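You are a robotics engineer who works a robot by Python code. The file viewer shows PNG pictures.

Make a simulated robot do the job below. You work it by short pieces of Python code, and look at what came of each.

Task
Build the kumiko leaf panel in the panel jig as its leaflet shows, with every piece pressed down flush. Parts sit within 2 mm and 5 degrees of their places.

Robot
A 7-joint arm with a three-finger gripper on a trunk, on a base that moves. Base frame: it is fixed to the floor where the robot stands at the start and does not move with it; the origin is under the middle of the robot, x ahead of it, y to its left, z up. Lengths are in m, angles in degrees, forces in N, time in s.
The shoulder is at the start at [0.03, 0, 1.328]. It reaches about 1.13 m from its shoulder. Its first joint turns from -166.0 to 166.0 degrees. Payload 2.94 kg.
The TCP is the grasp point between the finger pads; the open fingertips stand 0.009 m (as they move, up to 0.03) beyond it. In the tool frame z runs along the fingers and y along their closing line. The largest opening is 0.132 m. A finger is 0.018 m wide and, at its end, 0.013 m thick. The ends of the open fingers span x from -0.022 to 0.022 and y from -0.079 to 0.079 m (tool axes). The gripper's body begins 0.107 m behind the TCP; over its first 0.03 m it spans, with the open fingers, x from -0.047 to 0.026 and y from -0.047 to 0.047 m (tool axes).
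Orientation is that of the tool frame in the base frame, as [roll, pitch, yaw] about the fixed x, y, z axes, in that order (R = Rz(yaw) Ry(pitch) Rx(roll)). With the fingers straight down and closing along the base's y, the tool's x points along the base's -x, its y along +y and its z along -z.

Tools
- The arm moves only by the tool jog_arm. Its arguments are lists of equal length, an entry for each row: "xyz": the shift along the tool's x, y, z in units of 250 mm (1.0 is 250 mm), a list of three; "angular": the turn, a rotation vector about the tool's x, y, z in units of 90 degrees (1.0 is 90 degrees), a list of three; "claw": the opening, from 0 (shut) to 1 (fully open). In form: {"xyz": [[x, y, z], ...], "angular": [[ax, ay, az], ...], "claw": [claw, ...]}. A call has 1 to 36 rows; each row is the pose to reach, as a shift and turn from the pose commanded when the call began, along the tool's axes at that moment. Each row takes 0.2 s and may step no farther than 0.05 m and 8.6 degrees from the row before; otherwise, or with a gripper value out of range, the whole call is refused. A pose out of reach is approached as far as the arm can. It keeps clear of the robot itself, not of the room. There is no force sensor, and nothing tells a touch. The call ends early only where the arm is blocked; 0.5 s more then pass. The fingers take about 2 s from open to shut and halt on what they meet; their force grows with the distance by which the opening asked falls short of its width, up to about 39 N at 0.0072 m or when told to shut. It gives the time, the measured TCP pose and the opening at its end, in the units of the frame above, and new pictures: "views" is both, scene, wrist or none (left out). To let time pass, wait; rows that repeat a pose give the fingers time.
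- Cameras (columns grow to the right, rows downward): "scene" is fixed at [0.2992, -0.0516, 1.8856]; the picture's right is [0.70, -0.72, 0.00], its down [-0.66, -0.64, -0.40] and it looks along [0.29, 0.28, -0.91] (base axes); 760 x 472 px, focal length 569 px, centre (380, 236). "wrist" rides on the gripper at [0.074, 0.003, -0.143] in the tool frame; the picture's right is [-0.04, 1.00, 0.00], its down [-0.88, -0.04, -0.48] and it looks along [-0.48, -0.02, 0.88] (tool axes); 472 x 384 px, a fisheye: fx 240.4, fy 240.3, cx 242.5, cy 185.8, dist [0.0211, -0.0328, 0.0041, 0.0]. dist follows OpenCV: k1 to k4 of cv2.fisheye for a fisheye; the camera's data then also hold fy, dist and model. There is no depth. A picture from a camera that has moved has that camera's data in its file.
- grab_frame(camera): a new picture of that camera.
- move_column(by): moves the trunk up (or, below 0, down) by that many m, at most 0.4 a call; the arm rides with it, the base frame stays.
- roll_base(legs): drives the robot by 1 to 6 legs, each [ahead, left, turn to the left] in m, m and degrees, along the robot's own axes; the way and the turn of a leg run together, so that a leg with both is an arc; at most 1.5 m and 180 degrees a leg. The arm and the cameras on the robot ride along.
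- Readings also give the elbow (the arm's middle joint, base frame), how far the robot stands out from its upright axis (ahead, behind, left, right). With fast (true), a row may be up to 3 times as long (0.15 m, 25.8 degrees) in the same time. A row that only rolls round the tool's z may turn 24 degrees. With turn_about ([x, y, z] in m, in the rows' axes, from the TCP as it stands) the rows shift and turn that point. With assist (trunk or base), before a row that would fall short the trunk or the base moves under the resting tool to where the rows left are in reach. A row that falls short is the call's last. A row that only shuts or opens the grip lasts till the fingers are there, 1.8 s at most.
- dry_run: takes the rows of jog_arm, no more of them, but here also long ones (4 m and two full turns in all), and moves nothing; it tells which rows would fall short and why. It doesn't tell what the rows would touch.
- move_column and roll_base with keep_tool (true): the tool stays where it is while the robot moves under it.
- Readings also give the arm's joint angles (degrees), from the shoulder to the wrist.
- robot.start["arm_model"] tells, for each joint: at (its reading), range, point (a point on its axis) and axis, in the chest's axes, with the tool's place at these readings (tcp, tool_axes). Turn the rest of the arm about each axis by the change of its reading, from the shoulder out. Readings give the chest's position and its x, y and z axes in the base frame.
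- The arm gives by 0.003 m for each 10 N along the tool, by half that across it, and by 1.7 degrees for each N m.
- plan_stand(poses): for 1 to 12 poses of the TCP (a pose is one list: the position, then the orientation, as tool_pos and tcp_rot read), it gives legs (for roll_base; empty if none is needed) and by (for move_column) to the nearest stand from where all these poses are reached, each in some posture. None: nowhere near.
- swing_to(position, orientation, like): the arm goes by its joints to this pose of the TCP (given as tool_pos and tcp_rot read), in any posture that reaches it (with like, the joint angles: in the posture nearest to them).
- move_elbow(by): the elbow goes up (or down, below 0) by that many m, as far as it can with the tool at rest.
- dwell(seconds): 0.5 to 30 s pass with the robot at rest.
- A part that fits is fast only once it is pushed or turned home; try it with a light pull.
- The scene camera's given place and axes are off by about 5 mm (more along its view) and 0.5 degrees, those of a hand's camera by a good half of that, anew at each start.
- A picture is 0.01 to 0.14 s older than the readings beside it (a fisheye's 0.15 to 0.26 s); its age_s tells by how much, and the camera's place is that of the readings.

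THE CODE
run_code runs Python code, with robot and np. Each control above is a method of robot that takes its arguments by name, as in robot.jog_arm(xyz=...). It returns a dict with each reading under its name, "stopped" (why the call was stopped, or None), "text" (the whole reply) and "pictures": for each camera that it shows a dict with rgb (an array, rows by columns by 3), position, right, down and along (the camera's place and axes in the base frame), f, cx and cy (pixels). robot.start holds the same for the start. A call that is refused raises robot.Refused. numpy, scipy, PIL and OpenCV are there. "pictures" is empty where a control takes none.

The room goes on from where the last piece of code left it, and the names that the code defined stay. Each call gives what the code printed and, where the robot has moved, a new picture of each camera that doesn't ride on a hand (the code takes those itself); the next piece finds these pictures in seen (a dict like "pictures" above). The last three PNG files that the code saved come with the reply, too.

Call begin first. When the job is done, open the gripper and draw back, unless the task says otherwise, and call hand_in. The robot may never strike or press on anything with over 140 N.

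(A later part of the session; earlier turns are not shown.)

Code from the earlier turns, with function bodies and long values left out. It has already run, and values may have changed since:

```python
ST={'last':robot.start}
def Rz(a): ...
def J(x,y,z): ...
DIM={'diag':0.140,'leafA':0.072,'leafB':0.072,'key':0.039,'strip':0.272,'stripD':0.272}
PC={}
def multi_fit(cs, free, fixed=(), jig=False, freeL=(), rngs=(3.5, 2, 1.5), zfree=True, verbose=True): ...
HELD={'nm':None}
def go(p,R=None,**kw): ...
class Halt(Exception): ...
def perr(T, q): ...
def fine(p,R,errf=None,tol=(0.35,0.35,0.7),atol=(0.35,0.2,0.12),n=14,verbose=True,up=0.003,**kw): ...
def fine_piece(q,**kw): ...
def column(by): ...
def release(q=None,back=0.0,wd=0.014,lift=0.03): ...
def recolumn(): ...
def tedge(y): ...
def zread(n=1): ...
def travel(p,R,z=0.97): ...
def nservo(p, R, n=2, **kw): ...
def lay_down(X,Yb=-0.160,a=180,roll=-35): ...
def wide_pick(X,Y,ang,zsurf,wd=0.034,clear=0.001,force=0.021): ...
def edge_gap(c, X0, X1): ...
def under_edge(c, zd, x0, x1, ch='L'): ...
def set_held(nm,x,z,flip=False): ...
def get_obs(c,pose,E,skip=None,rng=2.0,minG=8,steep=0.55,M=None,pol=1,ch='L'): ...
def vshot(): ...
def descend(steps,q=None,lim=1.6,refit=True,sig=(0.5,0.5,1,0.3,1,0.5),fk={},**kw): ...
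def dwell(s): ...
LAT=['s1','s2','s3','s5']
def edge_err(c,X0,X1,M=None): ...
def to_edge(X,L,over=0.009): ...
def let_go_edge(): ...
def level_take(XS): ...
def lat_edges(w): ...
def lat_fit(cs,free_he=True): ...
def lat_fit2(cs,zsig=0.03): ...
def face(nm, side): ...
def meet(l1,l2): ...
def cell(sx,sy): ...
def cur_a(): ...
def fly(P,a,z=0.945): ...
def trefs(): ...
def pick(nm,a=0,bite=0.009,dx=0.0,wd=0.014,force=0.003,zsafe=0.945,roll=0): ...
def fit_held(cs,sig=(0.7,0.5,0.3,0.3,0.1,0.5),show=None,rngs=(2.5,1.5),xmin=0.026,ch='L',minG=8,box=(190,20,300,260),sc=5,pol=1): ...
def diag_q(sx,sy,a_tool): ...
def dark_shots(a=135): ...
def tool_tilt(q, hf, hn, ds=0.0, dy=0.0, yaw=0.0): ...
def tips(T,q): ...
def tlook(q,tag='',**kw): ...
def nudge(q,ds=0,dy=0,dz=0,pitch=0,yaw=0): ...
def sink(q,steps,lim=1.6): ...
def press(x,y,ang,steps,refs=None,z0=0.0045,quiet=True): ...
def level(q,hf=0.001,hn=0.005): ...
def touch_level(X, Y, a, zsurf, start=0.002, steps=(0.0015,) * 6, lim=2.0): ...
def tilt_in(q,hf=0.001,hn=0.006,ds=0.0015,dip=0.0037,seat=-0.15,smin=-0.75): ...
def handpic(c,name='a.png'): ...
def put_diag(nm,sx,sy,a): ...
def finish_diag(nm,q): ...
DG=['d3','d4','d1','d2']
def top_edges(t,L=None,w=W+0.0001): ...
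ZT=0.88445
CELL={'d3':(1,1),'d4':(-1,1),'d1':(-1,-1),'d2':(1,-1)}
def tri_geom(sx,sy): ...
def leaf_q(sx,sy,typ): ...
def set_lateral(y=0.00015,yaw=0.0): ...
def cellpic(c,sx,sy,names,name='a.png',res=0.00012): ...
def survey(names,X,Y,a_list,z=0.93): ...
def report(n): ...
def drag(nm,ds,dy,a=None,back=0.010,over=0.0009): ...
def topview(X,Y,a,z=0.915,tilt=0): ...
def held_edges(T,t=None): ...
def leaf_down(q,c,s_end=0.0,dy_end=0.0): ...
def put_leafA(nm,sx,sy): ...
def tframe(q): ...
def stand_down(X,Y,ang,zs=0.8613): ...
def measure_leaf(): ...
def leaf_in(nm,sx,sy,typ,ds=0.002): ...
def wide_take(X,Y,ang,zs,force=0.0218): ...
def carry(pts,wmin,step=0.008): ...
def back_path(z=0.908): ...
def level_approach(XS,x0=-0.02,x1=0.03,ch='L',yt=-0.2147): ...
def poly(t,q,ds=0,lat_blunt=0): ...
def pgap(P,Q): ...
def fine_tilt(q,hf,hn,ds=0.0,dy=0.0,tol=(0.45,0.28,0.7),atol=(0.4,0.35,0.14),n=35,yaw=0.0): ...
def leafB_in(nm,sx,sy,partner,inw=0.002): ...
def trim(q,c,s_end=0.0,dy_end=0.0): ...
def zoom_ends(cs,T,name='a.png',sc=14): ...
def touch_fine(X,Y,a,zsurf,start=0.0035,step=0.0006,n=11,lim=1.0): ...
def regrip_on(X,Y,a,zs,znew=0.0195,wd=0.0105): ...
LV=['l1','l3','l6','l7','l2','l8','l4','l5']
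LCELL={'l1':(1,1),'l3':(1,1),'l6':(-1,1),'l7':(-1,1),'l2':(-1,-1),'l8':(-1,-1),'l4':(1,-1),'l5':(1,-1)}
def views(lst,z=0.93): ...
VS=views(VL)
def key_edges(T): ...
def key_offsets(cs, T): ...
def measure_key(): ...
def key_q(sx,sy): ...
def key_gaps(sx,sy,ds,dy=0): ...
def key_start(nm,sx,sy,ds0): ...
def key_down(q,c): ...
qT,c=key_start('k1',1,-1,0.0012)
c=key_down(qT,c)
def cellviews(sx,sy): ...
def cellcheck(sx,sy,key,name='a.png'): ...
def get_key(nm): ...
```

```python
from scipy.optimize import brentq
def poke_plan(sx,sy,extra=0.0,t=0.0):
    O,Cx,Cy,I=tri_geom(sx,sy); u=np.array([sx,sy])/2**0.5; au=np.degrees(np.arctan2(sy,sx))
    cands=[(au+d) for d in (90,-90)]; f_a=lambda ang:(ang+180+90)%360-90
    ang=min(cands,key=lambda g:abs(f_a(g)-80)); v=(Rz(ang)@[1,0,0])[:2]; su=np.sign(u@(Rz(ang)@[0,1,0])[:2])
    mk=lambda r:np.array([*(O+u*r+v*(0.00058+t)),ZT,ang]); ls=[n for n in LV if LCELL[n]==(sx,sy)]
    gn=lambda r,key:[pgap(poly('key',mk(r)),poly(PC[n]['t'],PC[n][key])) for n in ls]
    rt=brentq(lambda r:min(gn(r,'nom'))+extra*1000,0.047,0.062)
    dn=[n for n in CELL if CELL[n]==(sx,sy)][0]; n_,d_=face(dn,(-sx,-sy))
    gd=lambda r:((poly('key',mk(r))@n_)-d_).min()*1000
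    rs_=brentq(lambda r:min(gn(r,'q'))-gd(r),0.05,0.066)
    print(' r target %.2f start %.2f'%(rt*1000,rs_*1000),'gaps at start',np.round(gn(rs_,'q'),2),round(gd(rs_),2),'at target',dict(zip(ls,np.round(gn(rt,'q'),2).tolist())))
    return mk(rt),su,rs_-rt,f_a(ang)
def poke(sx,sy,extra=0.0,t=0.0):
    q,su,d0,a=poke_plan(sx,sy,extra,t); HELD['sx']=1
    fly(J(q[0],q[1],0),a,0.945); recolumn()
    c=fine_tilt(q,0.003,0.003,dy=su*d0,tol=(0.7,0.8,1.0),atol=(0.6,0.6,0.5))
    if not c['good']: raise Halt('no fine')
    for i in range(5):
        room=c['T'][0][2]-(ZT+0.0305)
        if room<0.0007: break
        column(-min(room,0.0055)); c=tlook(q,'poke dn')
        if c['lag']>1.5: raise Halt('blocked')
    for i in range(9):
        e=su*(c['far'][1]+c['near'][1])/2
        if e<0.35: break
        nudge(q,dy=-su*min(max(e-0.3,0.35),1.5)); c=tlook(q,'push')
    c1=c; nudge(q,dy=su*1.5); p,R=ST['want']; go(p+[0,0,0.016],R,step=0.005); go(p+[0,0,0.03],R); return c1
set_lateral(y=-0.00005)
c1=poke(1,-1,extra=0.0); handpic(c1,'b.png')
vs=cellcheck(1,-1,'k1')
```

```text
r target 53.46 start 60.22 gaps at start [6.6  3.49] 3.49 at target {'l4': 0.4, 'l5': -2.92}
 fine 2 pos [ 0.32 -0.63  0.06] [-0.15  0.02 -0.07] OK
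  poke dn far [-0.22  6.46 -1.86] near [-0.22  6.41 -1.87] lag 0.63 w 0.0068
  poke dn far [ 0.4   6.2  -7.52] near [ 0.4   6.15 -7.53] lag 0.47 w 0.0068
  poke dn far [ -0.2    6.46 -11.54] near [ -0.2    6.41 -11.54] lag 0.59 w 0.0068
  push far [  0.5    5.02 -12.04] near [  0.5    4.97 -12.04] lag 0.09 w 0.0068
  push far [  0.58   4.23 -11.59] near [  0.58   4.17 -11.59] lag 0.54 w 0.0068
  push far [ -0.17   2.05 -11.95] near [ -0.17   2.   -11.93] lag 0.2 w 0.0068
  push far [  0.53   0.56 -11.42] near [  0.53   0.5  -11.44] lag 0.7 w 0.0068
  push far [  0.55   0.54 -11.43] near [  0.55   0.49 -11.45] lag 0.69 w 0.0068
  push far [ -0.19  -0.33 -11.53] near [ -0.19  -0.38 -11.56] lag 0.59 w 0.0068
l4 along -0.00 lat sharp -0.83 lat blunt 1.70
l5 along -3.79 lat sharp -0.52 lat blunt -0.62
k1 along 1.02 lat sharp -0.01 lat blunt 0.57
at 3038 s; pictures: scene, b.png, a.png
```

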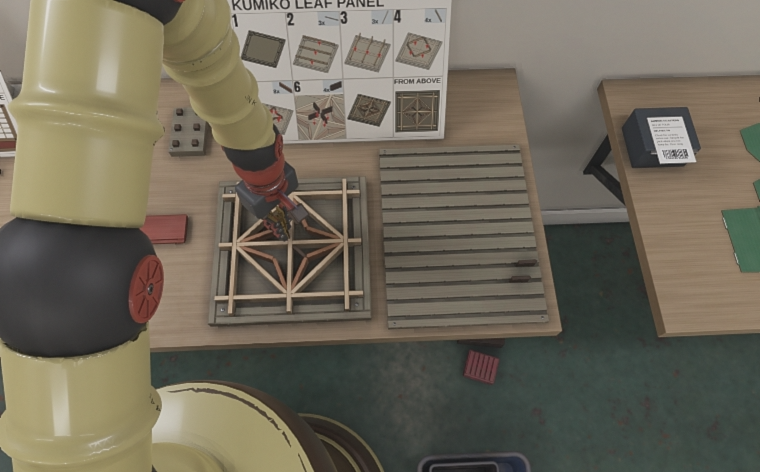

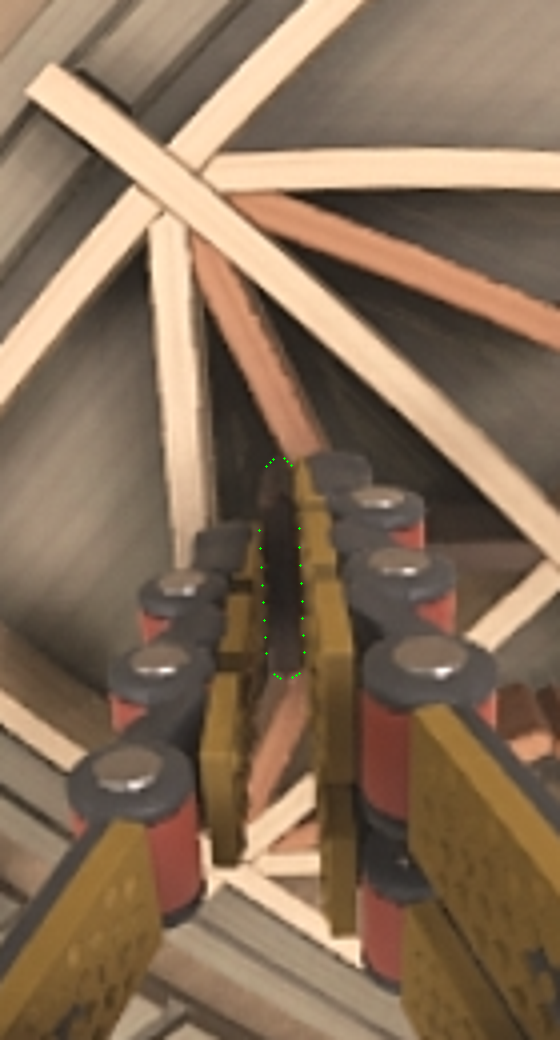

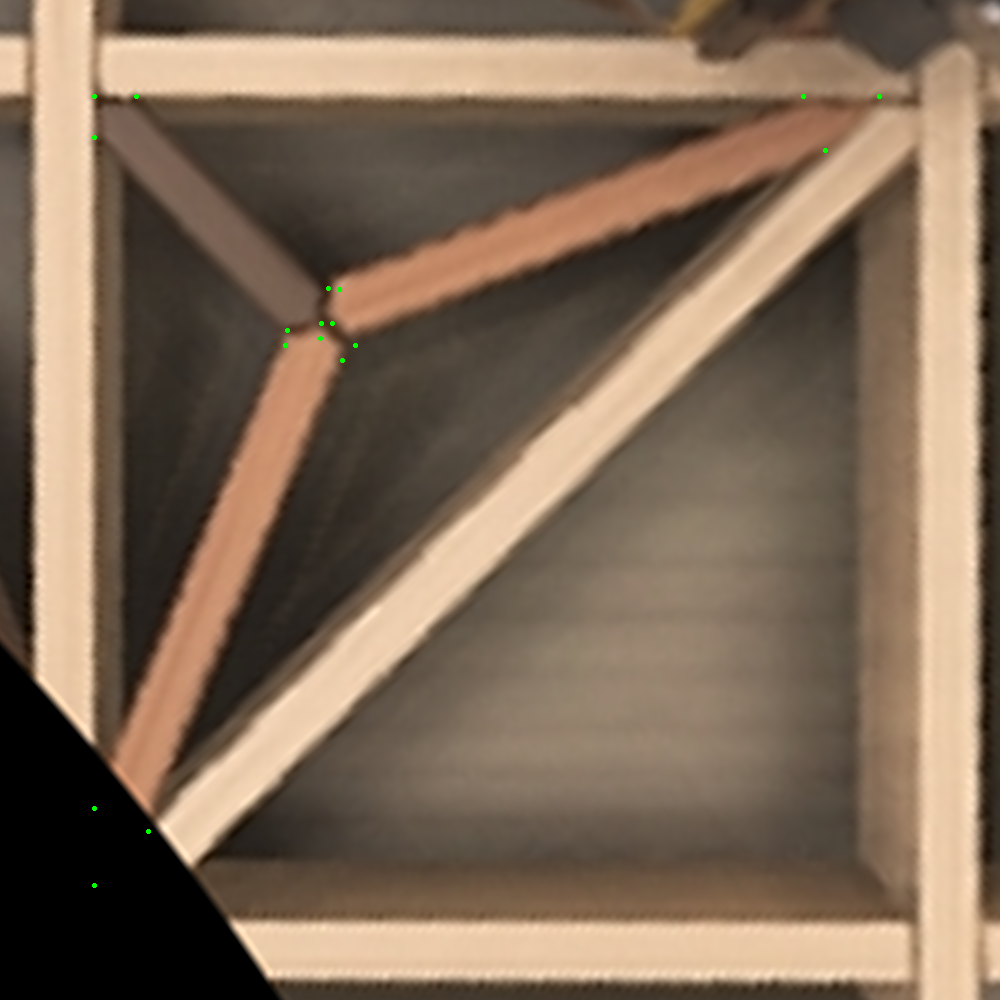

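```python
C0=np.array([-0.00035,0.0001]); PITCH=0.10625
LEG=PITCH-0.007-0.0035*2**0.5; RI=LEG*(2-2**0.5)/2
def ideal(n,cl,typ):
    sx,sy=cl; S=np.array([sx,sy]); O=C0+0.0035*S; I=O+RI*S
    if typ=='key':
        m=(O+I)/2+0.00003*S; return np.array([*m,ZT,np.degrees(np.arctan2(-sy,-sx))])
    if typ=='diag':
        return np.array([*(C0+PITCH/2*S),ZT,45. if sx*sy<0 else 135.])
    C=O+np.array([sx*LEG,0]) if (sx*sy>0)==(typ=='leafA') else O+np.array([0,sy*LEG])
    d=(C-I)/np.linalg.norm(C-I); m=I+d*(0.0004+DIM['leafA']/2)
    return np.array([*m,ZT,(np.degrees(np.arctan2(d[1],d[0]))+90)%360-90])
for n in LV:
    PC[n]['nom_old']=PC[n].get('nom_old',PC[n]['nom'].copy()); PC[n]['nom']=ideal(n,LCELL[n],PC[n]['t'])
    print(n,'ideal-old',np.round(Rz(PC[n]['nom'][3]).T@(PC[n]['nom']-PC[n]['nom_old'])[:3]*1000,2),round((PC[n]['nom']-PC[n]['nom_old'])[3],2))
PC['k1']['nom']=ideal('k1',(1,-1),'key')
q=PC['l5']['q']; q[:2]+=(Rz(q[3])@[0.0022,0,0])[:2]
multi_fit(vs,['l4','l5','k1'],fixed=LAT,verbose=False,rngs=(1.5,1.25),zfree=False)
for n in LV+['k1']: report(n)
```

```text
l1 ideal-old [-0.58  0.18  0.  ] -0.01
l3 ideal-old [-0.73 -0.21  0.  ] -0.01
l6 ideal-old [-0.27  0.01  0.  ] 0.04
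l7 ideal-old [-0.32  0.08  0.  ] 0.04
l2 ideal-old [-0.86 -0.06  0.  ] -0.18
l8 ideal-old [ 0.4  -0.14  0.  ] -0.18
l4 ideal-old [-0.77  0.23  0.  ] -0.06
l5 ideal-old [-1.17 -0.33  0.  ] -0.06
l1 along 2.04 lat sharp -0.50 lat blunt -0.39
l3 along -0.42 lat sharp -0.36 lat blunt -0.95
l6 along -0.53 lat sharp 0.55 lat blunt -1.31
l7 along -0.70 lat sharp -1.04 lat blunt 2.27
l2 along 0.18 lat sharp 1.14 lat blunt 0.21
l8 along 0.25 lat sharp -0.98 lat blunt 0.51
l4 along 0.77 lat sharp -1.03 lat blunt 1.43
l5 along 0.05 lat sharp -0.46 lat blunt -0.17
k1 along 1.09 lat sharp 0.02 lat blunt 0.49
at 3038 s; pictures: none, as the robot has not moved
```

```python
def diag_report(vs,names=None):
    names=names or DG; keep={n:PC[n]['q'].copy() for n in names}
    for n in names: PC[n]['nom']=ideal(n,CELL[n],'diag'); PC[n]['q'][2]=ZT
    multi_fit(vs,names,fixed=LAT,verbose=False,rngs=(3,2,1.5),zfree=False)
    for n in names:
        sx,sy=CELL[n]; u=np.array([sx,sy])/2**0.5; q=PC[n]['q']; qn=PC[n]['nom']; nrm=(Rz(q[3])@[0,1,0])[:2]; out=[]
        for e in (np.array([sx,-sy])/2**0.5,np.array([-sx,sy])/2**0.5):
            P=qn[:2]+e*0.066; out.append(((q[:2]-P)@nrm)/(u@nrm)*1000)
        print(n,CELL[n],'outward offset at x-end %.2f, y-end %.2f'%tuple(out))
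        v=np.array([sx,-sy])/2**0.5; t=(Rz(q[3])@[1,0,0])[:2]; q[:2]-=t*((q[:2]-qn[:2])@t)
diag_report(VS)
```

```text
d3 (1, 1) outward offset at x-end -0.21, y-end 0.83
d4 (-1, 1) outward offset at x-end -0.00, y-end -0.24
d1 (-1, -1) outward offset at x-end 0.40, y-end -0.11
d2 (1, -1) outward offset at x-end 0.53, y-end -0.21
at 3038 s; pictures: none, as the robot has not moved
```

```python
def poke_at(q,su,d0,a,stop=0.35,n=9,stepmax=1.5):
    HELD['sx']=1; fly(J(q[0],q[1],0),a,0.945); recolumn()
    c=fine_tilt(q,0.003,0.003,dy=su*d0,tol=(0.7,0.8,1.0),atol=(0.6,0.6,0.5))
    if not c['good']: raise Halt('no fine')
    for i in range(5):
        room=c['T'][0][2]-(ZT+0.0305)
        if room<0.0007: break
        column(-min(room,0.0055)); c=tlook(q,'poke dn')
        if c['lag']>1.5: raise Halt('blocked')
    tot=0; e0=su*(c['far'][1]+c['near'][1])/2
    for i in range(n):
        e=su*(c['far'][1]+c['near'][1])/2
        if e<stop or tot>e0+1.5: break
        st=min(max(e-0.3,0.35),stepmax); tot+=st; nudge(q,dy=-su*st); c=tlook(q,'push')
    c1=c; nudge(q,dy=su*2.0); p,R=ST['want']; go(p+[0,0,0.016],R,step=0.005); go(p+[0,0,0.03],R); return c1
def diag_poke(dn,end,extra=0.0004,along=0.032):
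    sx,sy=CELL[dn]; u=np.array([sx,sy])/2**0.5; e=np.array([sx,-sy])/2**0.5*(1 if end=='x' else -1)
    P=PC[dn]['nom'][:2]+e*along+u*(0.007-extra); f_a=lambda ang:(ang+180+90)%360-90
    ae=np.degrees(np.arctan2(e[1],e[0])); ang=min((ae,ae+180),key=lambda g:abs(f_a(g)-80)); su=np.sign(u@(Rz(ang)@[0,1,0])[:2])
    q=np.array([*P,ZT,ang]); q2=q.copy(); q2[:2]+=u*0.0035
    print('a',f_a(ang),'clear',{n:round(float(pgap(poly('key',q2),poly('strip',PC[n]['q']))),1) for n in LAT})
    return poke_at(q,su,0.0035,f_a(ang))
c1=diag_poke('d3','y'); handpic(c1,'b.png')
vs=cellviews(1,1)+views([(0.01,0.07,135)]); diag_report(vs,['d3'])
multi_fit(vs,['l1','l3'],fixed=LAT,verbose=False,rngs=(3,2,1.5),zfree=False); report('l1'); report('l3'); cellpic(vs[-1],1,1,['l1','l3'])
```

```text
a 135.0 clear {'s1': 5.4, 's2': 65.8, 's3': 172.1, 's5': 19.7, 's4': 51.4, 's6': 126.0}
 fine 2 pos [-0.5   0.11  0.42] [ 0.34  0.12 -0.18] OK
  poke dn far [-0.7   3.76 -2.16] near [-0.7   3.64 -2.24] lag 0.3 w 0.0068
  poke dn far [-0.39  4.28 -7.7 ] near [-0.39  4.16 -7.79] lag 0.25 w 0.0068
  poke dn far [ -0.84   3.94 -11.66] near [ -0.84   3.83 -11.75] lag 0.21 w 0.0068
  push far [ -0.18   2.28 -11.53] near [ -0.18   2.16 -11.61] lag 0.35 w 0.0068
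  push far [ -0.18   1.34 -11.31] near [ -0.18   1.22 -11.39] lag 0.56 w 0.0068
  push far [ -0.19   0.48 -11.19] near [ -0.19   0.37 -11.28] lag 0.67 w 0.0068
  push far [ -1.11   0.01 -11.79] near [ -1.11  -0.09 -11.87] lag 0.08 w 0.0068
d3 (1, 1) outward offset at x-end -0.84, y-end -0.42
l1 along 0.25 lat sharp 0.11 lat blunt 0.38
l3 along -0.22 lat sharp -0.40 lat blunt -0.63
at 3076 s; pictures: scene, b.png, a.png
```

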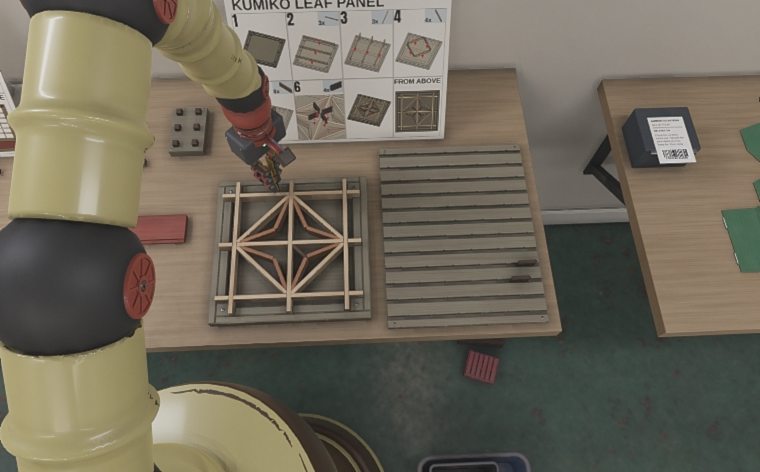

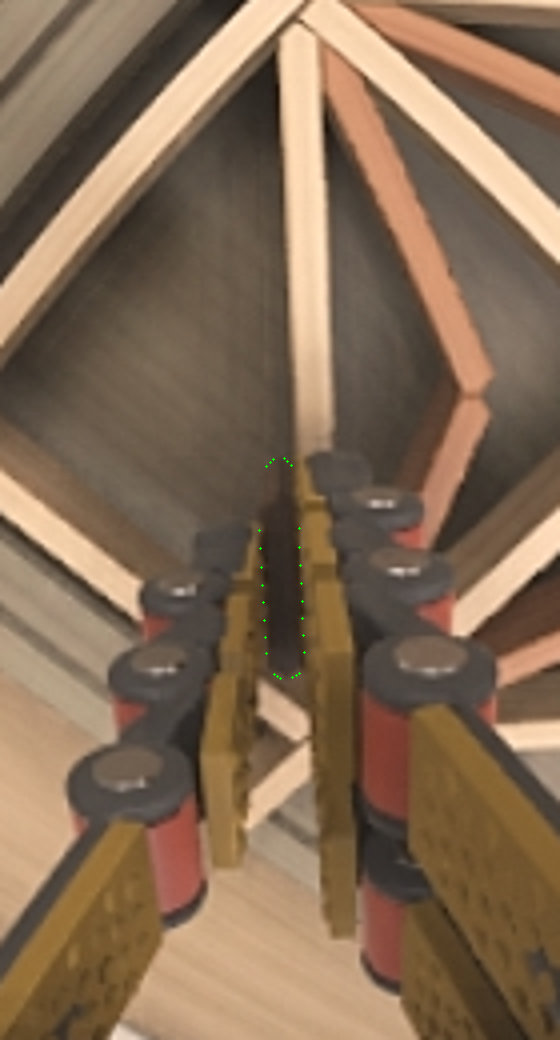

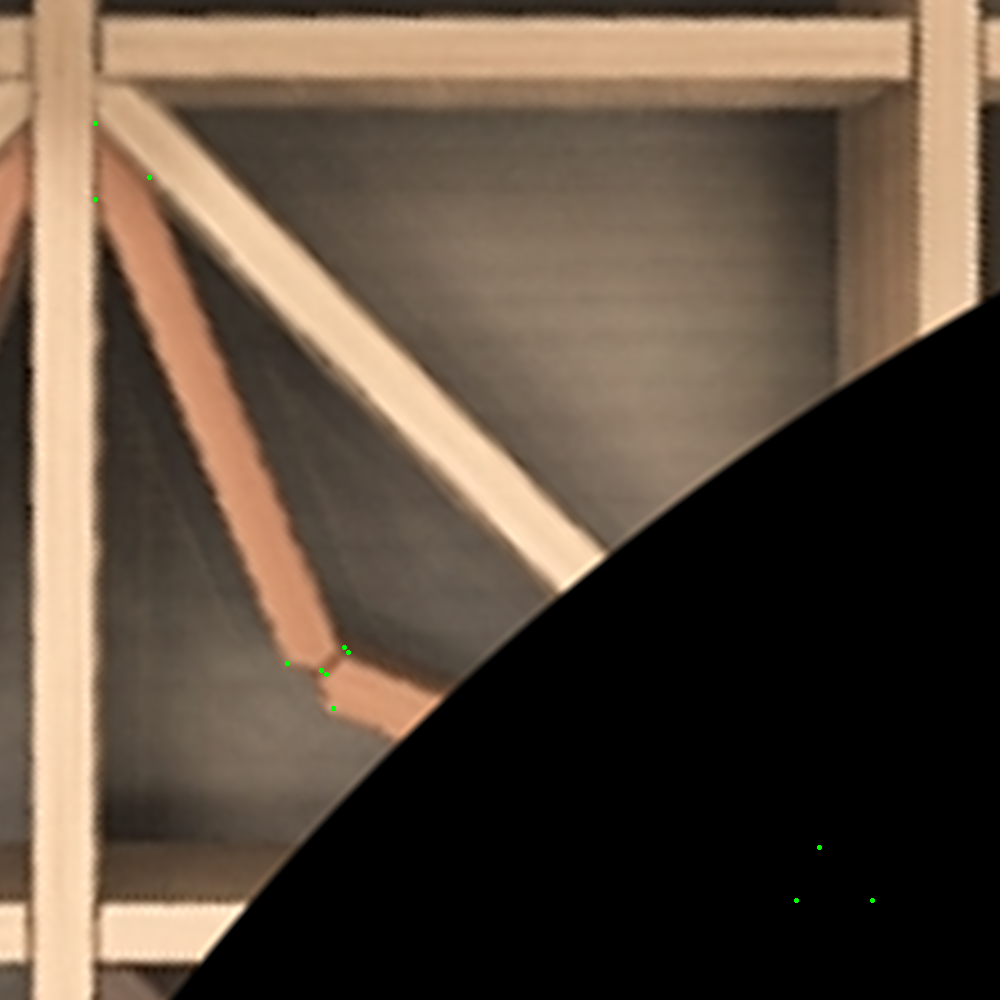

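```python
touch_level(0.053,-0.1062,180,ZT,start=0.003,lim=1.2,steps=(0.001,)*11); cs=measure_key(); set_lateral(y=-0.00005)
qT,c=key_start('k2',-1,1,0.0036); zoom_ends([cs[0],c],HELD['T'],'a.png'); handpic(c,'b.png')
```

```text
touch lag 1.71 z 17.86 was 18.16 pitch -0.21 was -0.19
 near [-0.25 -0.49] 20 far [ 0.77 -0.13] 20
 in hand [-0.87  0.15 17.86] w 0.0068
a 135.0 {'l6': 2.37, 'l7': 1.75}
 fine 1 pos [ 0.29 -0.01 -0.3 ] [-0.06  0.03 -0.15] OK
  dip far [ 4.    0.58 -2.55] near [3.74 0.49 1.93] lag -0.16 w 0.0068
  seat far [ 2.19 -0.42 -2.12] near [ 1.93 -0.51  2.37] lag 0.27 w 0.0068
  seat far [ 0.76  0.19 -1.87] near [0.5  0.09 2.63] lag 0.53 w 0.0068
  seat far [ 0.07  0.02 -2.59] near [-0.2  -0.07  1.9 ] lag -0.2 w 0.0068
at 3106 s; pictures: scene, a.png, b.png
```

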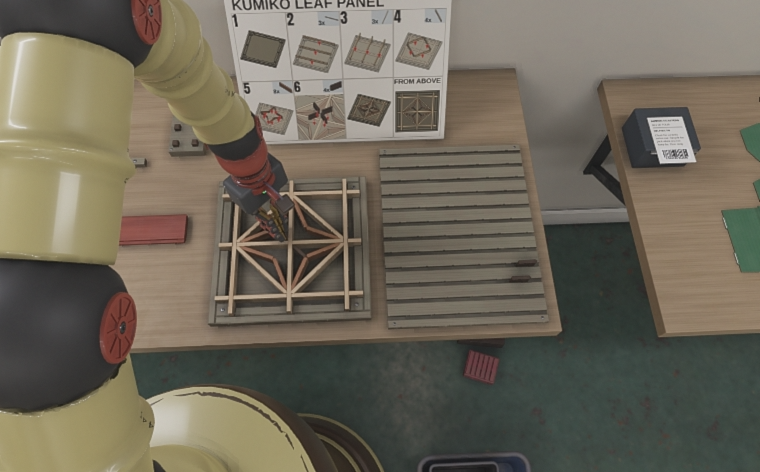

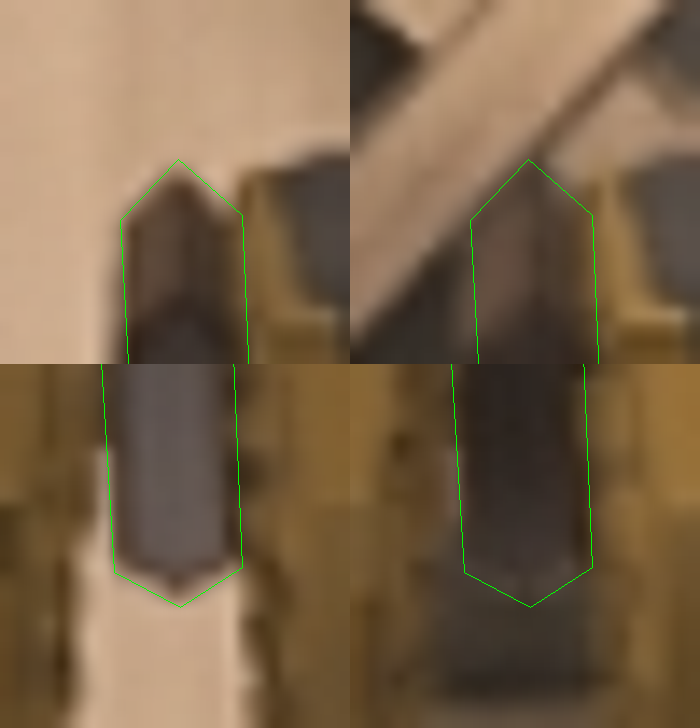

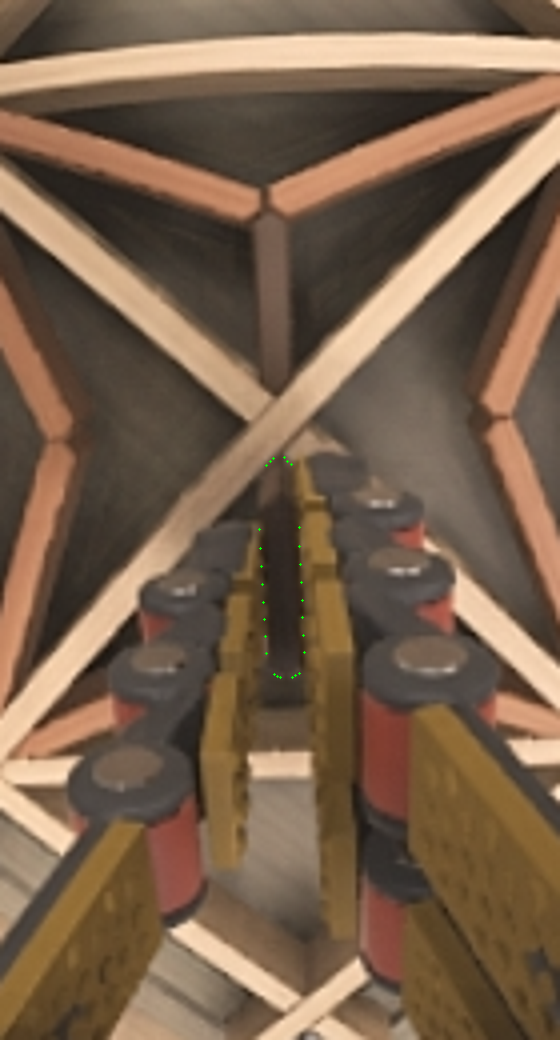

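```python
def corner_fix(q,c,s_t=-0.65,y_t=-0.15,n=6):
    for i in range(n):
        cl=min(-(c['near'][0]-0.05)-(c['near'][1]+0.15),-(c['near'][0]-0.05)+(c['near'][1]+0.15))
        if cl>0.4 and c['near'][0]>-1.3 and c['near'][2]>0.9: break
        nudge(q,ds=s_t-c['near'][0],dy=y_t-c['near'][1],dz=max(0,1.5-c['near'][2])); c=tlook(q,'corner')
    return c
c=corner_fix(qT,c); zoom_ends([cs[0],c],HELD['T'],'a.png')
```

```text
corner far [-0.68 -0.09 -2.32] near [-0.95 -0.19  2.18] lag 0.08 w 0.0068
at 3107 s; pictures: scene, a.png
```

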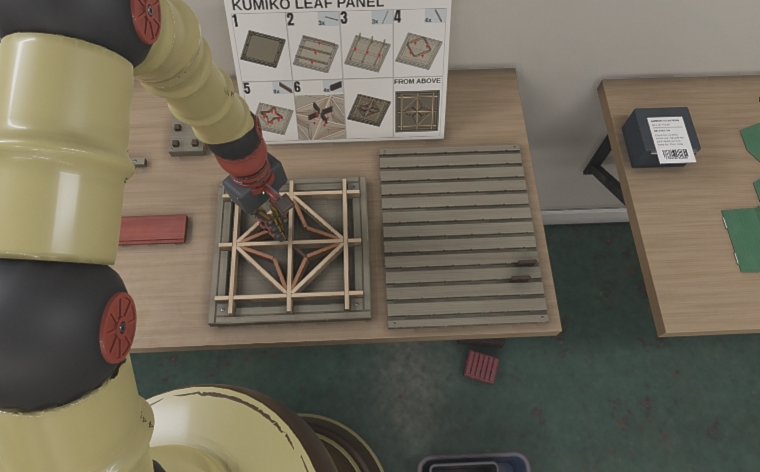

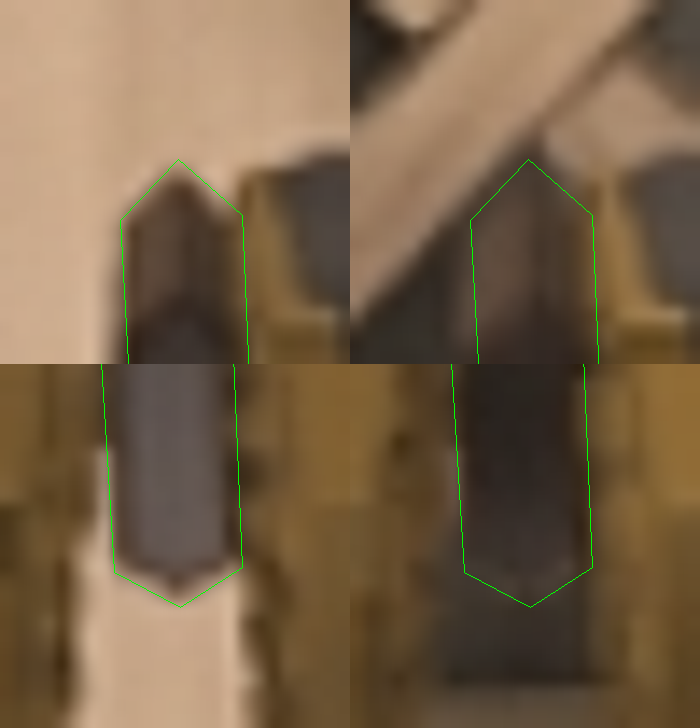

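```python
def key_down(q,c):
    for i in range(4):
        column(-0.0016); c=tlook(q,'down')
        if c['lag']>1.4: raise Halt('blocked')
        if c['near'][2]<-0.9: break
    nudge(q,ds=max(0.0,0.1-c['near'][0]),dy=-0.5*c['near'][1]); c=tlook(q,'to O')
    d=c['near'][2]-c['far'][2]
    for k in range(2):
        nudge(q,dz=-d/4,pitch=np.degrees(d/38.5)/2,ds=0.5*(0.15-c['near'][0]),dy=-0.4*c['near'][1]); c=tlook(q,'level')
    for i in range(5):
        room=c['T'][0][2]-(ZT+0.0283)
        if room<0.0005: break
        column(-min(room,0.005)); c=tlook(q,'sink')
        if c['lag']>1.6: raise Halt('blocked')
    return c
c=key_down(qT,c); handpic(c,'b.png')
release(qT,wd=0.010,lift=0.025); PC['k2']['nom']=ideal('k2',(-1,1),'key')
for n in ('l6','l7'): PC[n]['q']=PC[n]['nom'].copy()
vs=cellcheck(-1,1,'k2')
```

```text
down far [-0.68  0.35 -4.08] near [-0.94  0.26  0.44] lag -0.07 w 0.0068
  down far [-0.77 -0.08 -5.5 ] near [-1.03 -0.17 -0.98] lag 0.11 w 0.0068
  to O far [-0.12  0.16 -6.03] near [-0.39  0.06 -1.5 ] lag -0.42 w 0.0068
  level far [ 0.48  0.16 -5.49] near [ 0.4   0.22 -3.08] lag 0.19 w 0.0068
  level far [ 0.18 -0.2  -5.08] near [ 0.18 -0.14 -5.08] lag 0.53 w 0.0068
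  sink far [ -0.48   0.29 -10.14] near [ -0.48   0.36 -10.16] lag 0.46 w 0.0068
  sink far [ -0.11   0.46 -13.85] near [ -0.11   0.53 -13.88] lag 0.16 w 0.0068
l6 along -1.69 lat sharp 0.18 lat blunt 2.13
l7 along 1.35 lat sharp -0.48 lat blunt -2.08
k2 along -0.07 lat sharp 0.23 lat blunt -0.73
at 3133 s; pictures: scene, b.png, a.png
```

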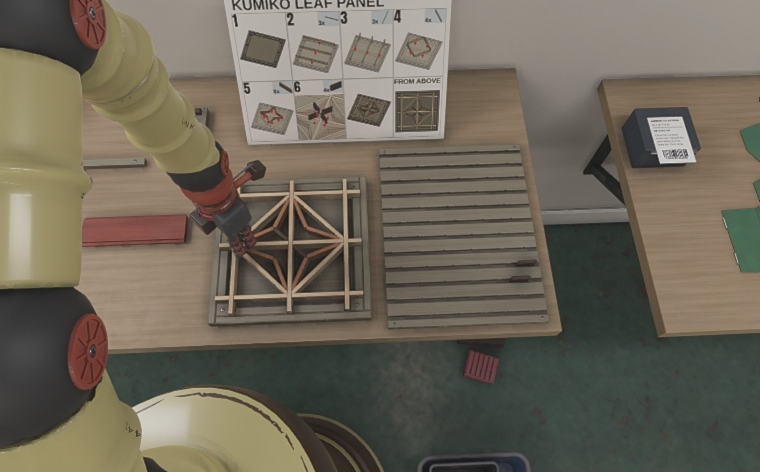

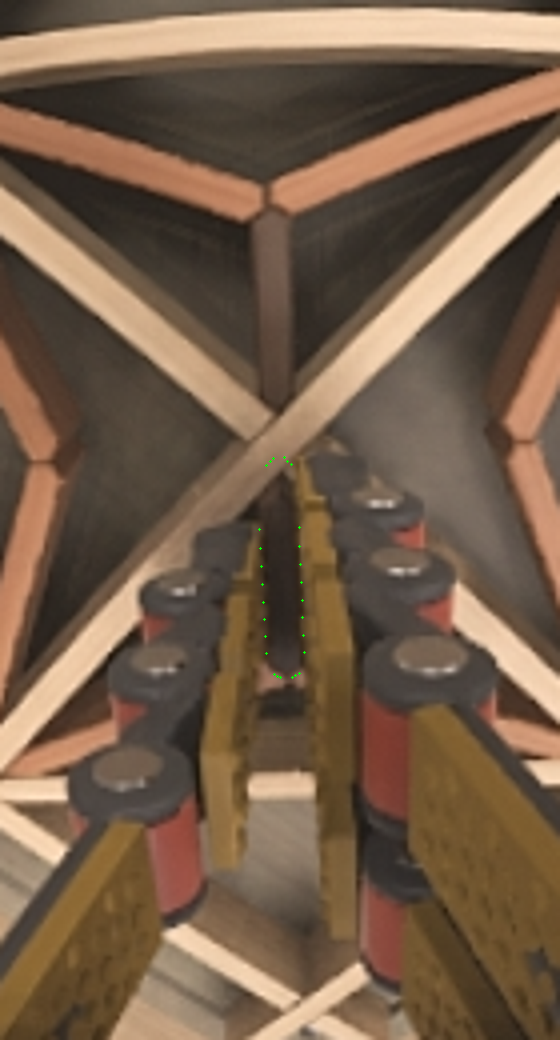

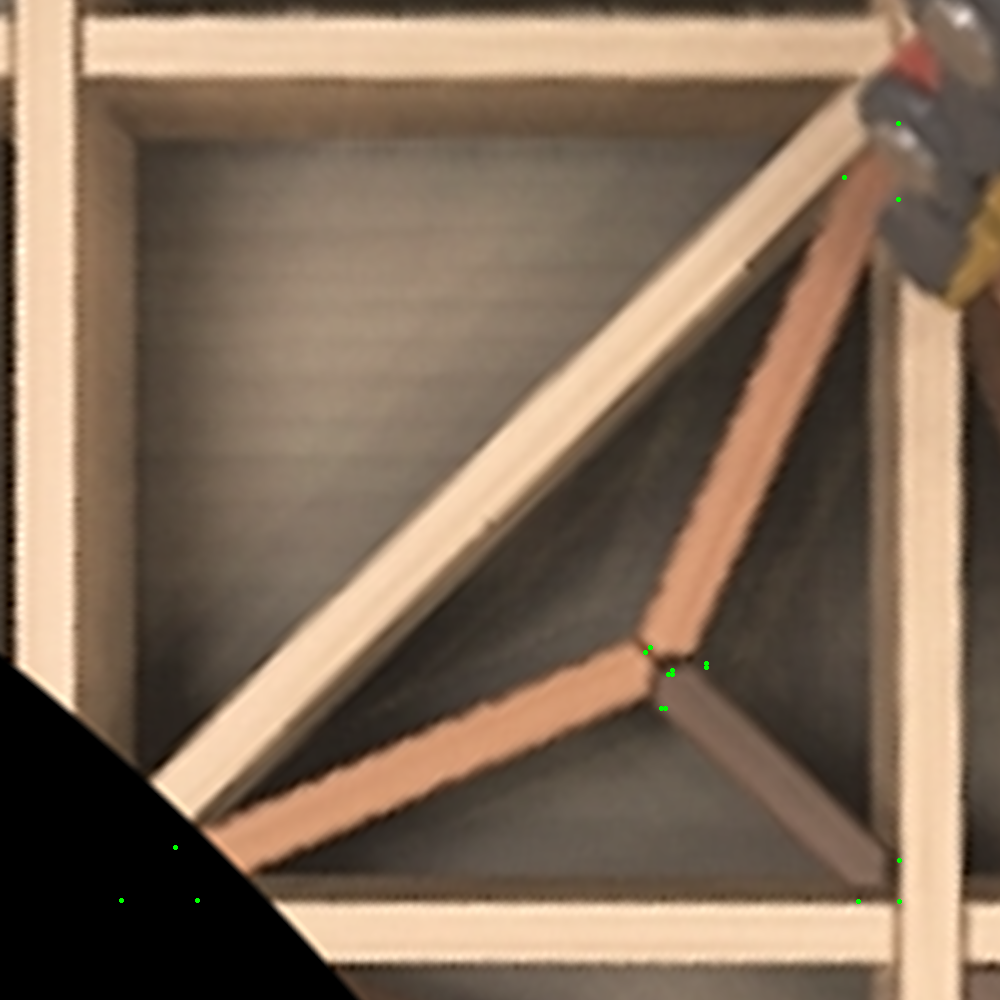

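```python
cs=get_key('k3'); set_lateral(y=-0.00005)
c1=poke(-1,1,extra=0.0001); handpic(c1,'b.png')
for n in ('l6','l7'): PC[n]['q']=PC[n]['nom'].copy()
def cellcheck(sx,sy,key,name='a.png',rngs=(2,1.5,1.25)):
    vs=cellviews(sx,sy); names=[n for n in LV if LCELL[n]==(sx,sy)]+([key] if key else [])
    for n in names: PC[n]['q'][2]=ZT-0.0005
    multi_fit(vs,names,fixed=LAT,verbose=False,rngs=rngs,zfree=False)
    for n in names: report(n)
    cellpic(vs[1],sx,sy,names,name); return vs
vs=cellcheck(-1,1,'k2')
```

```text
at [432.95 -88.14 896.91] err [-1.85 -1.14  0.01] aerr [0.07 0.14 0.09] w 0.0139
grip 0.0071
[ 2.2  -1.11 19.71]
 touch lag 1.51 z 17.21 was 19.71 pitch 0.13 was -0.0
 near [-0.9  -0.48] 20 far [-0.11 -0.18] 20
 in hand [ 1.7   0.15 17.21] w 0.0073
 r target 53.00 start 59.09 gaps at start [4.02 3.92] 3.92 at target {'l6': -1.67, 'l7': -1.76}
 fine 1 pos [-0.08  0.15 -0.14] [ 0.38  0.15 -0.27] OK
  poke dn far [ 0.1  -5.74 -3.2 ] near [ 0.1  -5.93 -3.3 ] lag -0.74 w 0.0073
  poke dn far [ 0.13 -6.08 -8.89] near [ 0.13 -6.26 -8.99] lag -0.94 w 0.0073
  poke dn far [ -0.36  -6.03 -10.68] near [ -0.36  -6.22 -10.77] lag -0.95 w 0.0073
  push far [  0.17  -4.51 -10.3 ] near [  0.17  -4.7  -10.36] lag -0.55 w 0.0073
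  push far [ -0.07  -2.75 -10.97] near [ -0.07  -2.94 -11.04] lag -1.23 w 0.0073
  push far [ -0.52  -1.28 -10.8 ] near [ -0.52  -1.47 -10.87] lag -1.06 w 0.0073
  push far [ -0.1   -0.26 -10.38] near [ -0.1   -0.45 -10.45] lag -0.64 w 0.0073
  push far [-0.34  0.44 -9.88] near [-0.34  0.25 -9.97] lag -0.15 w 0.0073
l6 along -2.23 lat sharp 0.27 lat blunt -1.42
l7 along 1.18 lat sharp -0.54 lat blunt 0.98
k2 along -0.06 lat sharp 0.06 lat blunt -0.29
at 3210 s; pictures: scene, b.png, a.png
```

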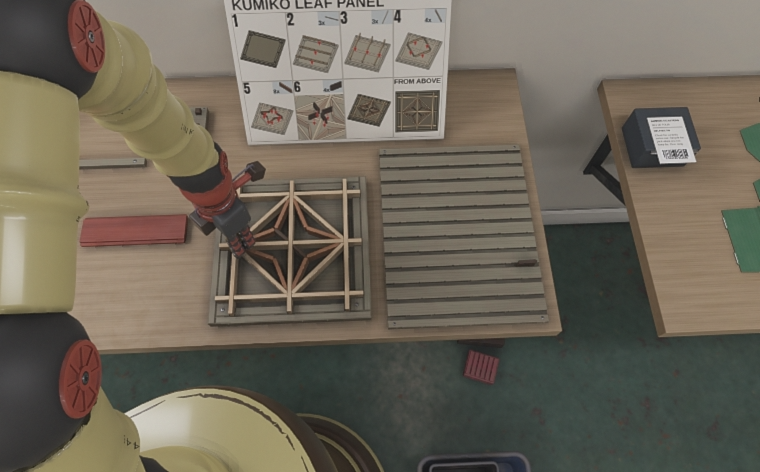

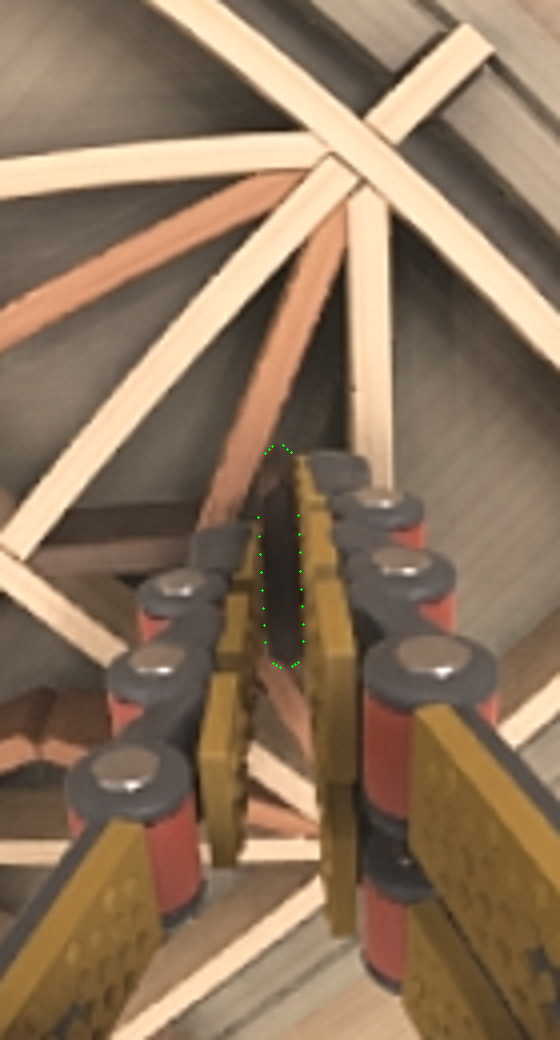

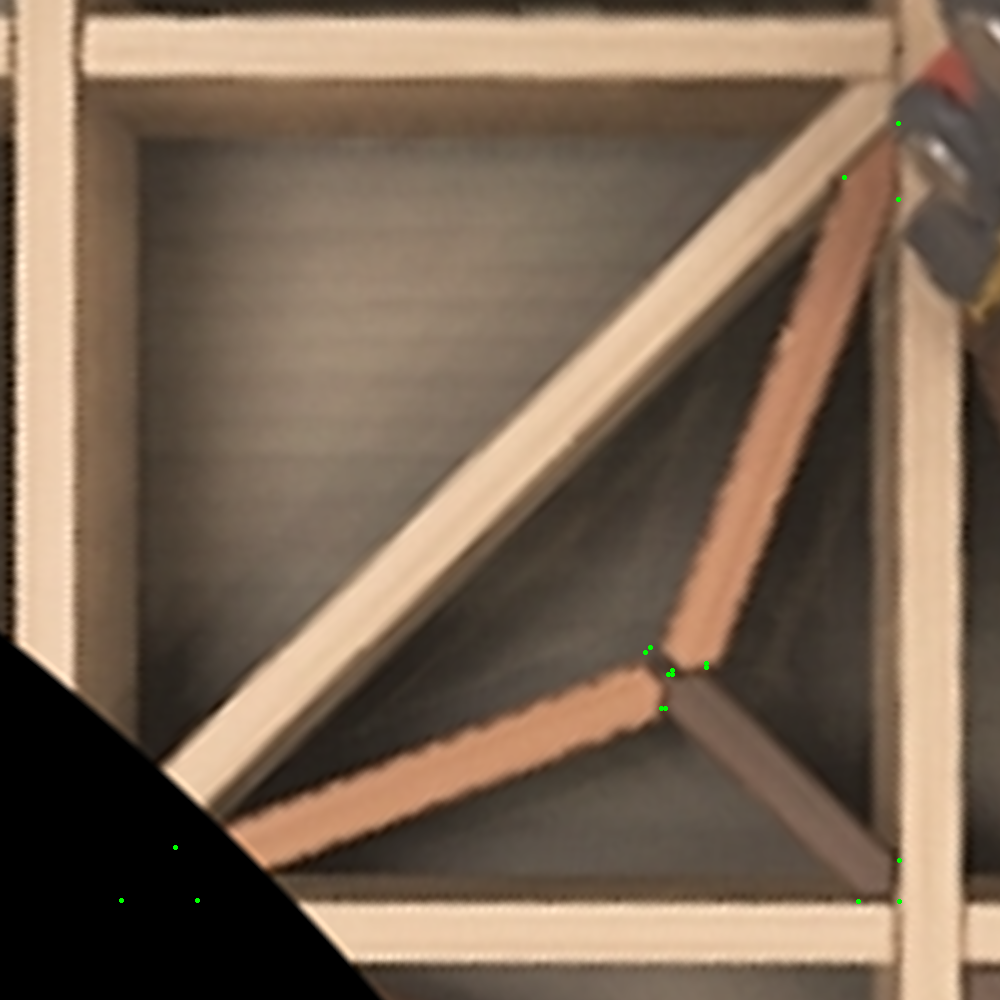

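```python
q=PC['l6']['q']; q[:2]+=(Rz(q[3])@[0.0018,0,0])[:2]
touch_level(0.053,-0.1062,180,ZT,start=0.003,lim=1.2,steps=(0.001,)*11); cs=measure_key(); set_lateral(y=-0.0001)
qT,c=key_start('k3',1,1,0.0024); c=corner_fix(qT,c); zoom_ends([cs[0],c],HELD['T'],'a.png')
```

```text
touch lag 2.08 z 17.3 was 17.21 pitch 0.08 was 0.13
 near [-0.29 -0.36] 20 far [ 0.37 -0.15] 20
 in hand [ 1.74  0.15 17.3 ] w 0.0073
a 45.0 {'l1': 2.5, 'l3': 2.0}
 fine 0 rot [-0.45  0.01 -0.7 ] [ 0.08  0.01 -0.21] OK
  dip far [ 2.27  0.07 -2.73] near [ 2.   -0.08  1.78] lag -0.73 w 0.0073
  seat far [ 0.23 -0.63 -2.2 ] near [-0.03 -0.78  2.3 ] lag -0.2 w 0.0073
  seat far [-0.05  0.16 -1.63] near [-0.31  0.02  2.83] lag 0.36 w 0.0073
  corner far [-0.01  0.16 -1.63] near [-0.27  0.01  2.83] lag 0.35 w 0.0073
  corner far [-0.56  0.26 -2.43] near [-0.82  0.11  2.04] lag -0.44 w 0.0073
at 3240 s; pictures: scene, a.png
```

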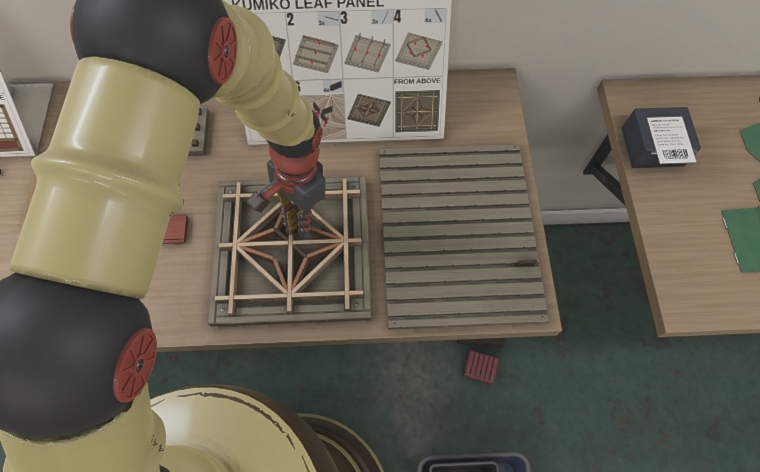

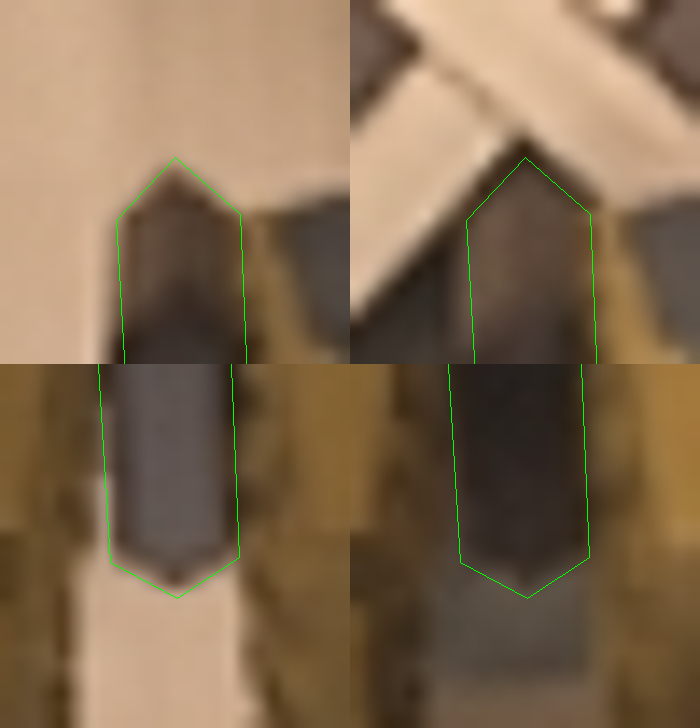

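```python
c=key_down(qT,c); handpic(c,'b.png')
release(qT,wd=0.010,lift=0.025); PC['k3']['nom']=ideal('k3',(1,1),'key')
for n in ('l1','l3'): PC[n]['q']=PC[n]['nom'].copy()
vs=cellcheck(1,1,'k3',rngs=(3,2,1.5))
```

```text
down far [-1.15  0.32 -4.29] near [-1.42  0.17  0.22] lag -0.69 w 0.0073
  down far [-0.59  0.48 -5.89] near [-0.86  0.33 -1.4 ] lag -0.69 w 0.0073
  to O far [ 0.29  0.45 -5.6 ] near [ 0.03  0.3  -1.15] lag -0.42 w 0.0073
  level far [-0.04 -0.29 -4.56] near [-0.1  -0.21 -2.3 ] lag 0.64 w 0.0073
  level far [ 0.25  0.37 -5.33] near [ 0.25  0.37 -5.18] lag -0.09 w 0.0073
  sink far [  0.21   0.22 -10.15] near [  0.21   0.26 -10.06] lag 0.07 w 0.0073
  sink far [ -0.41   0.32 -13.37] near [ -0.41   0.37 -13.26] lag -0.25 w 0.0073
l1 along 1.26 lat sharp -0.30 lat blunt -1.31
l3 along 0.66 lat sharp 0.57 lat blunt 1.42
k3 along 0.00 lat sharp -0.08 lat blunt 0.92
at 3267 s; pictures: scene, b.png, a.png
```

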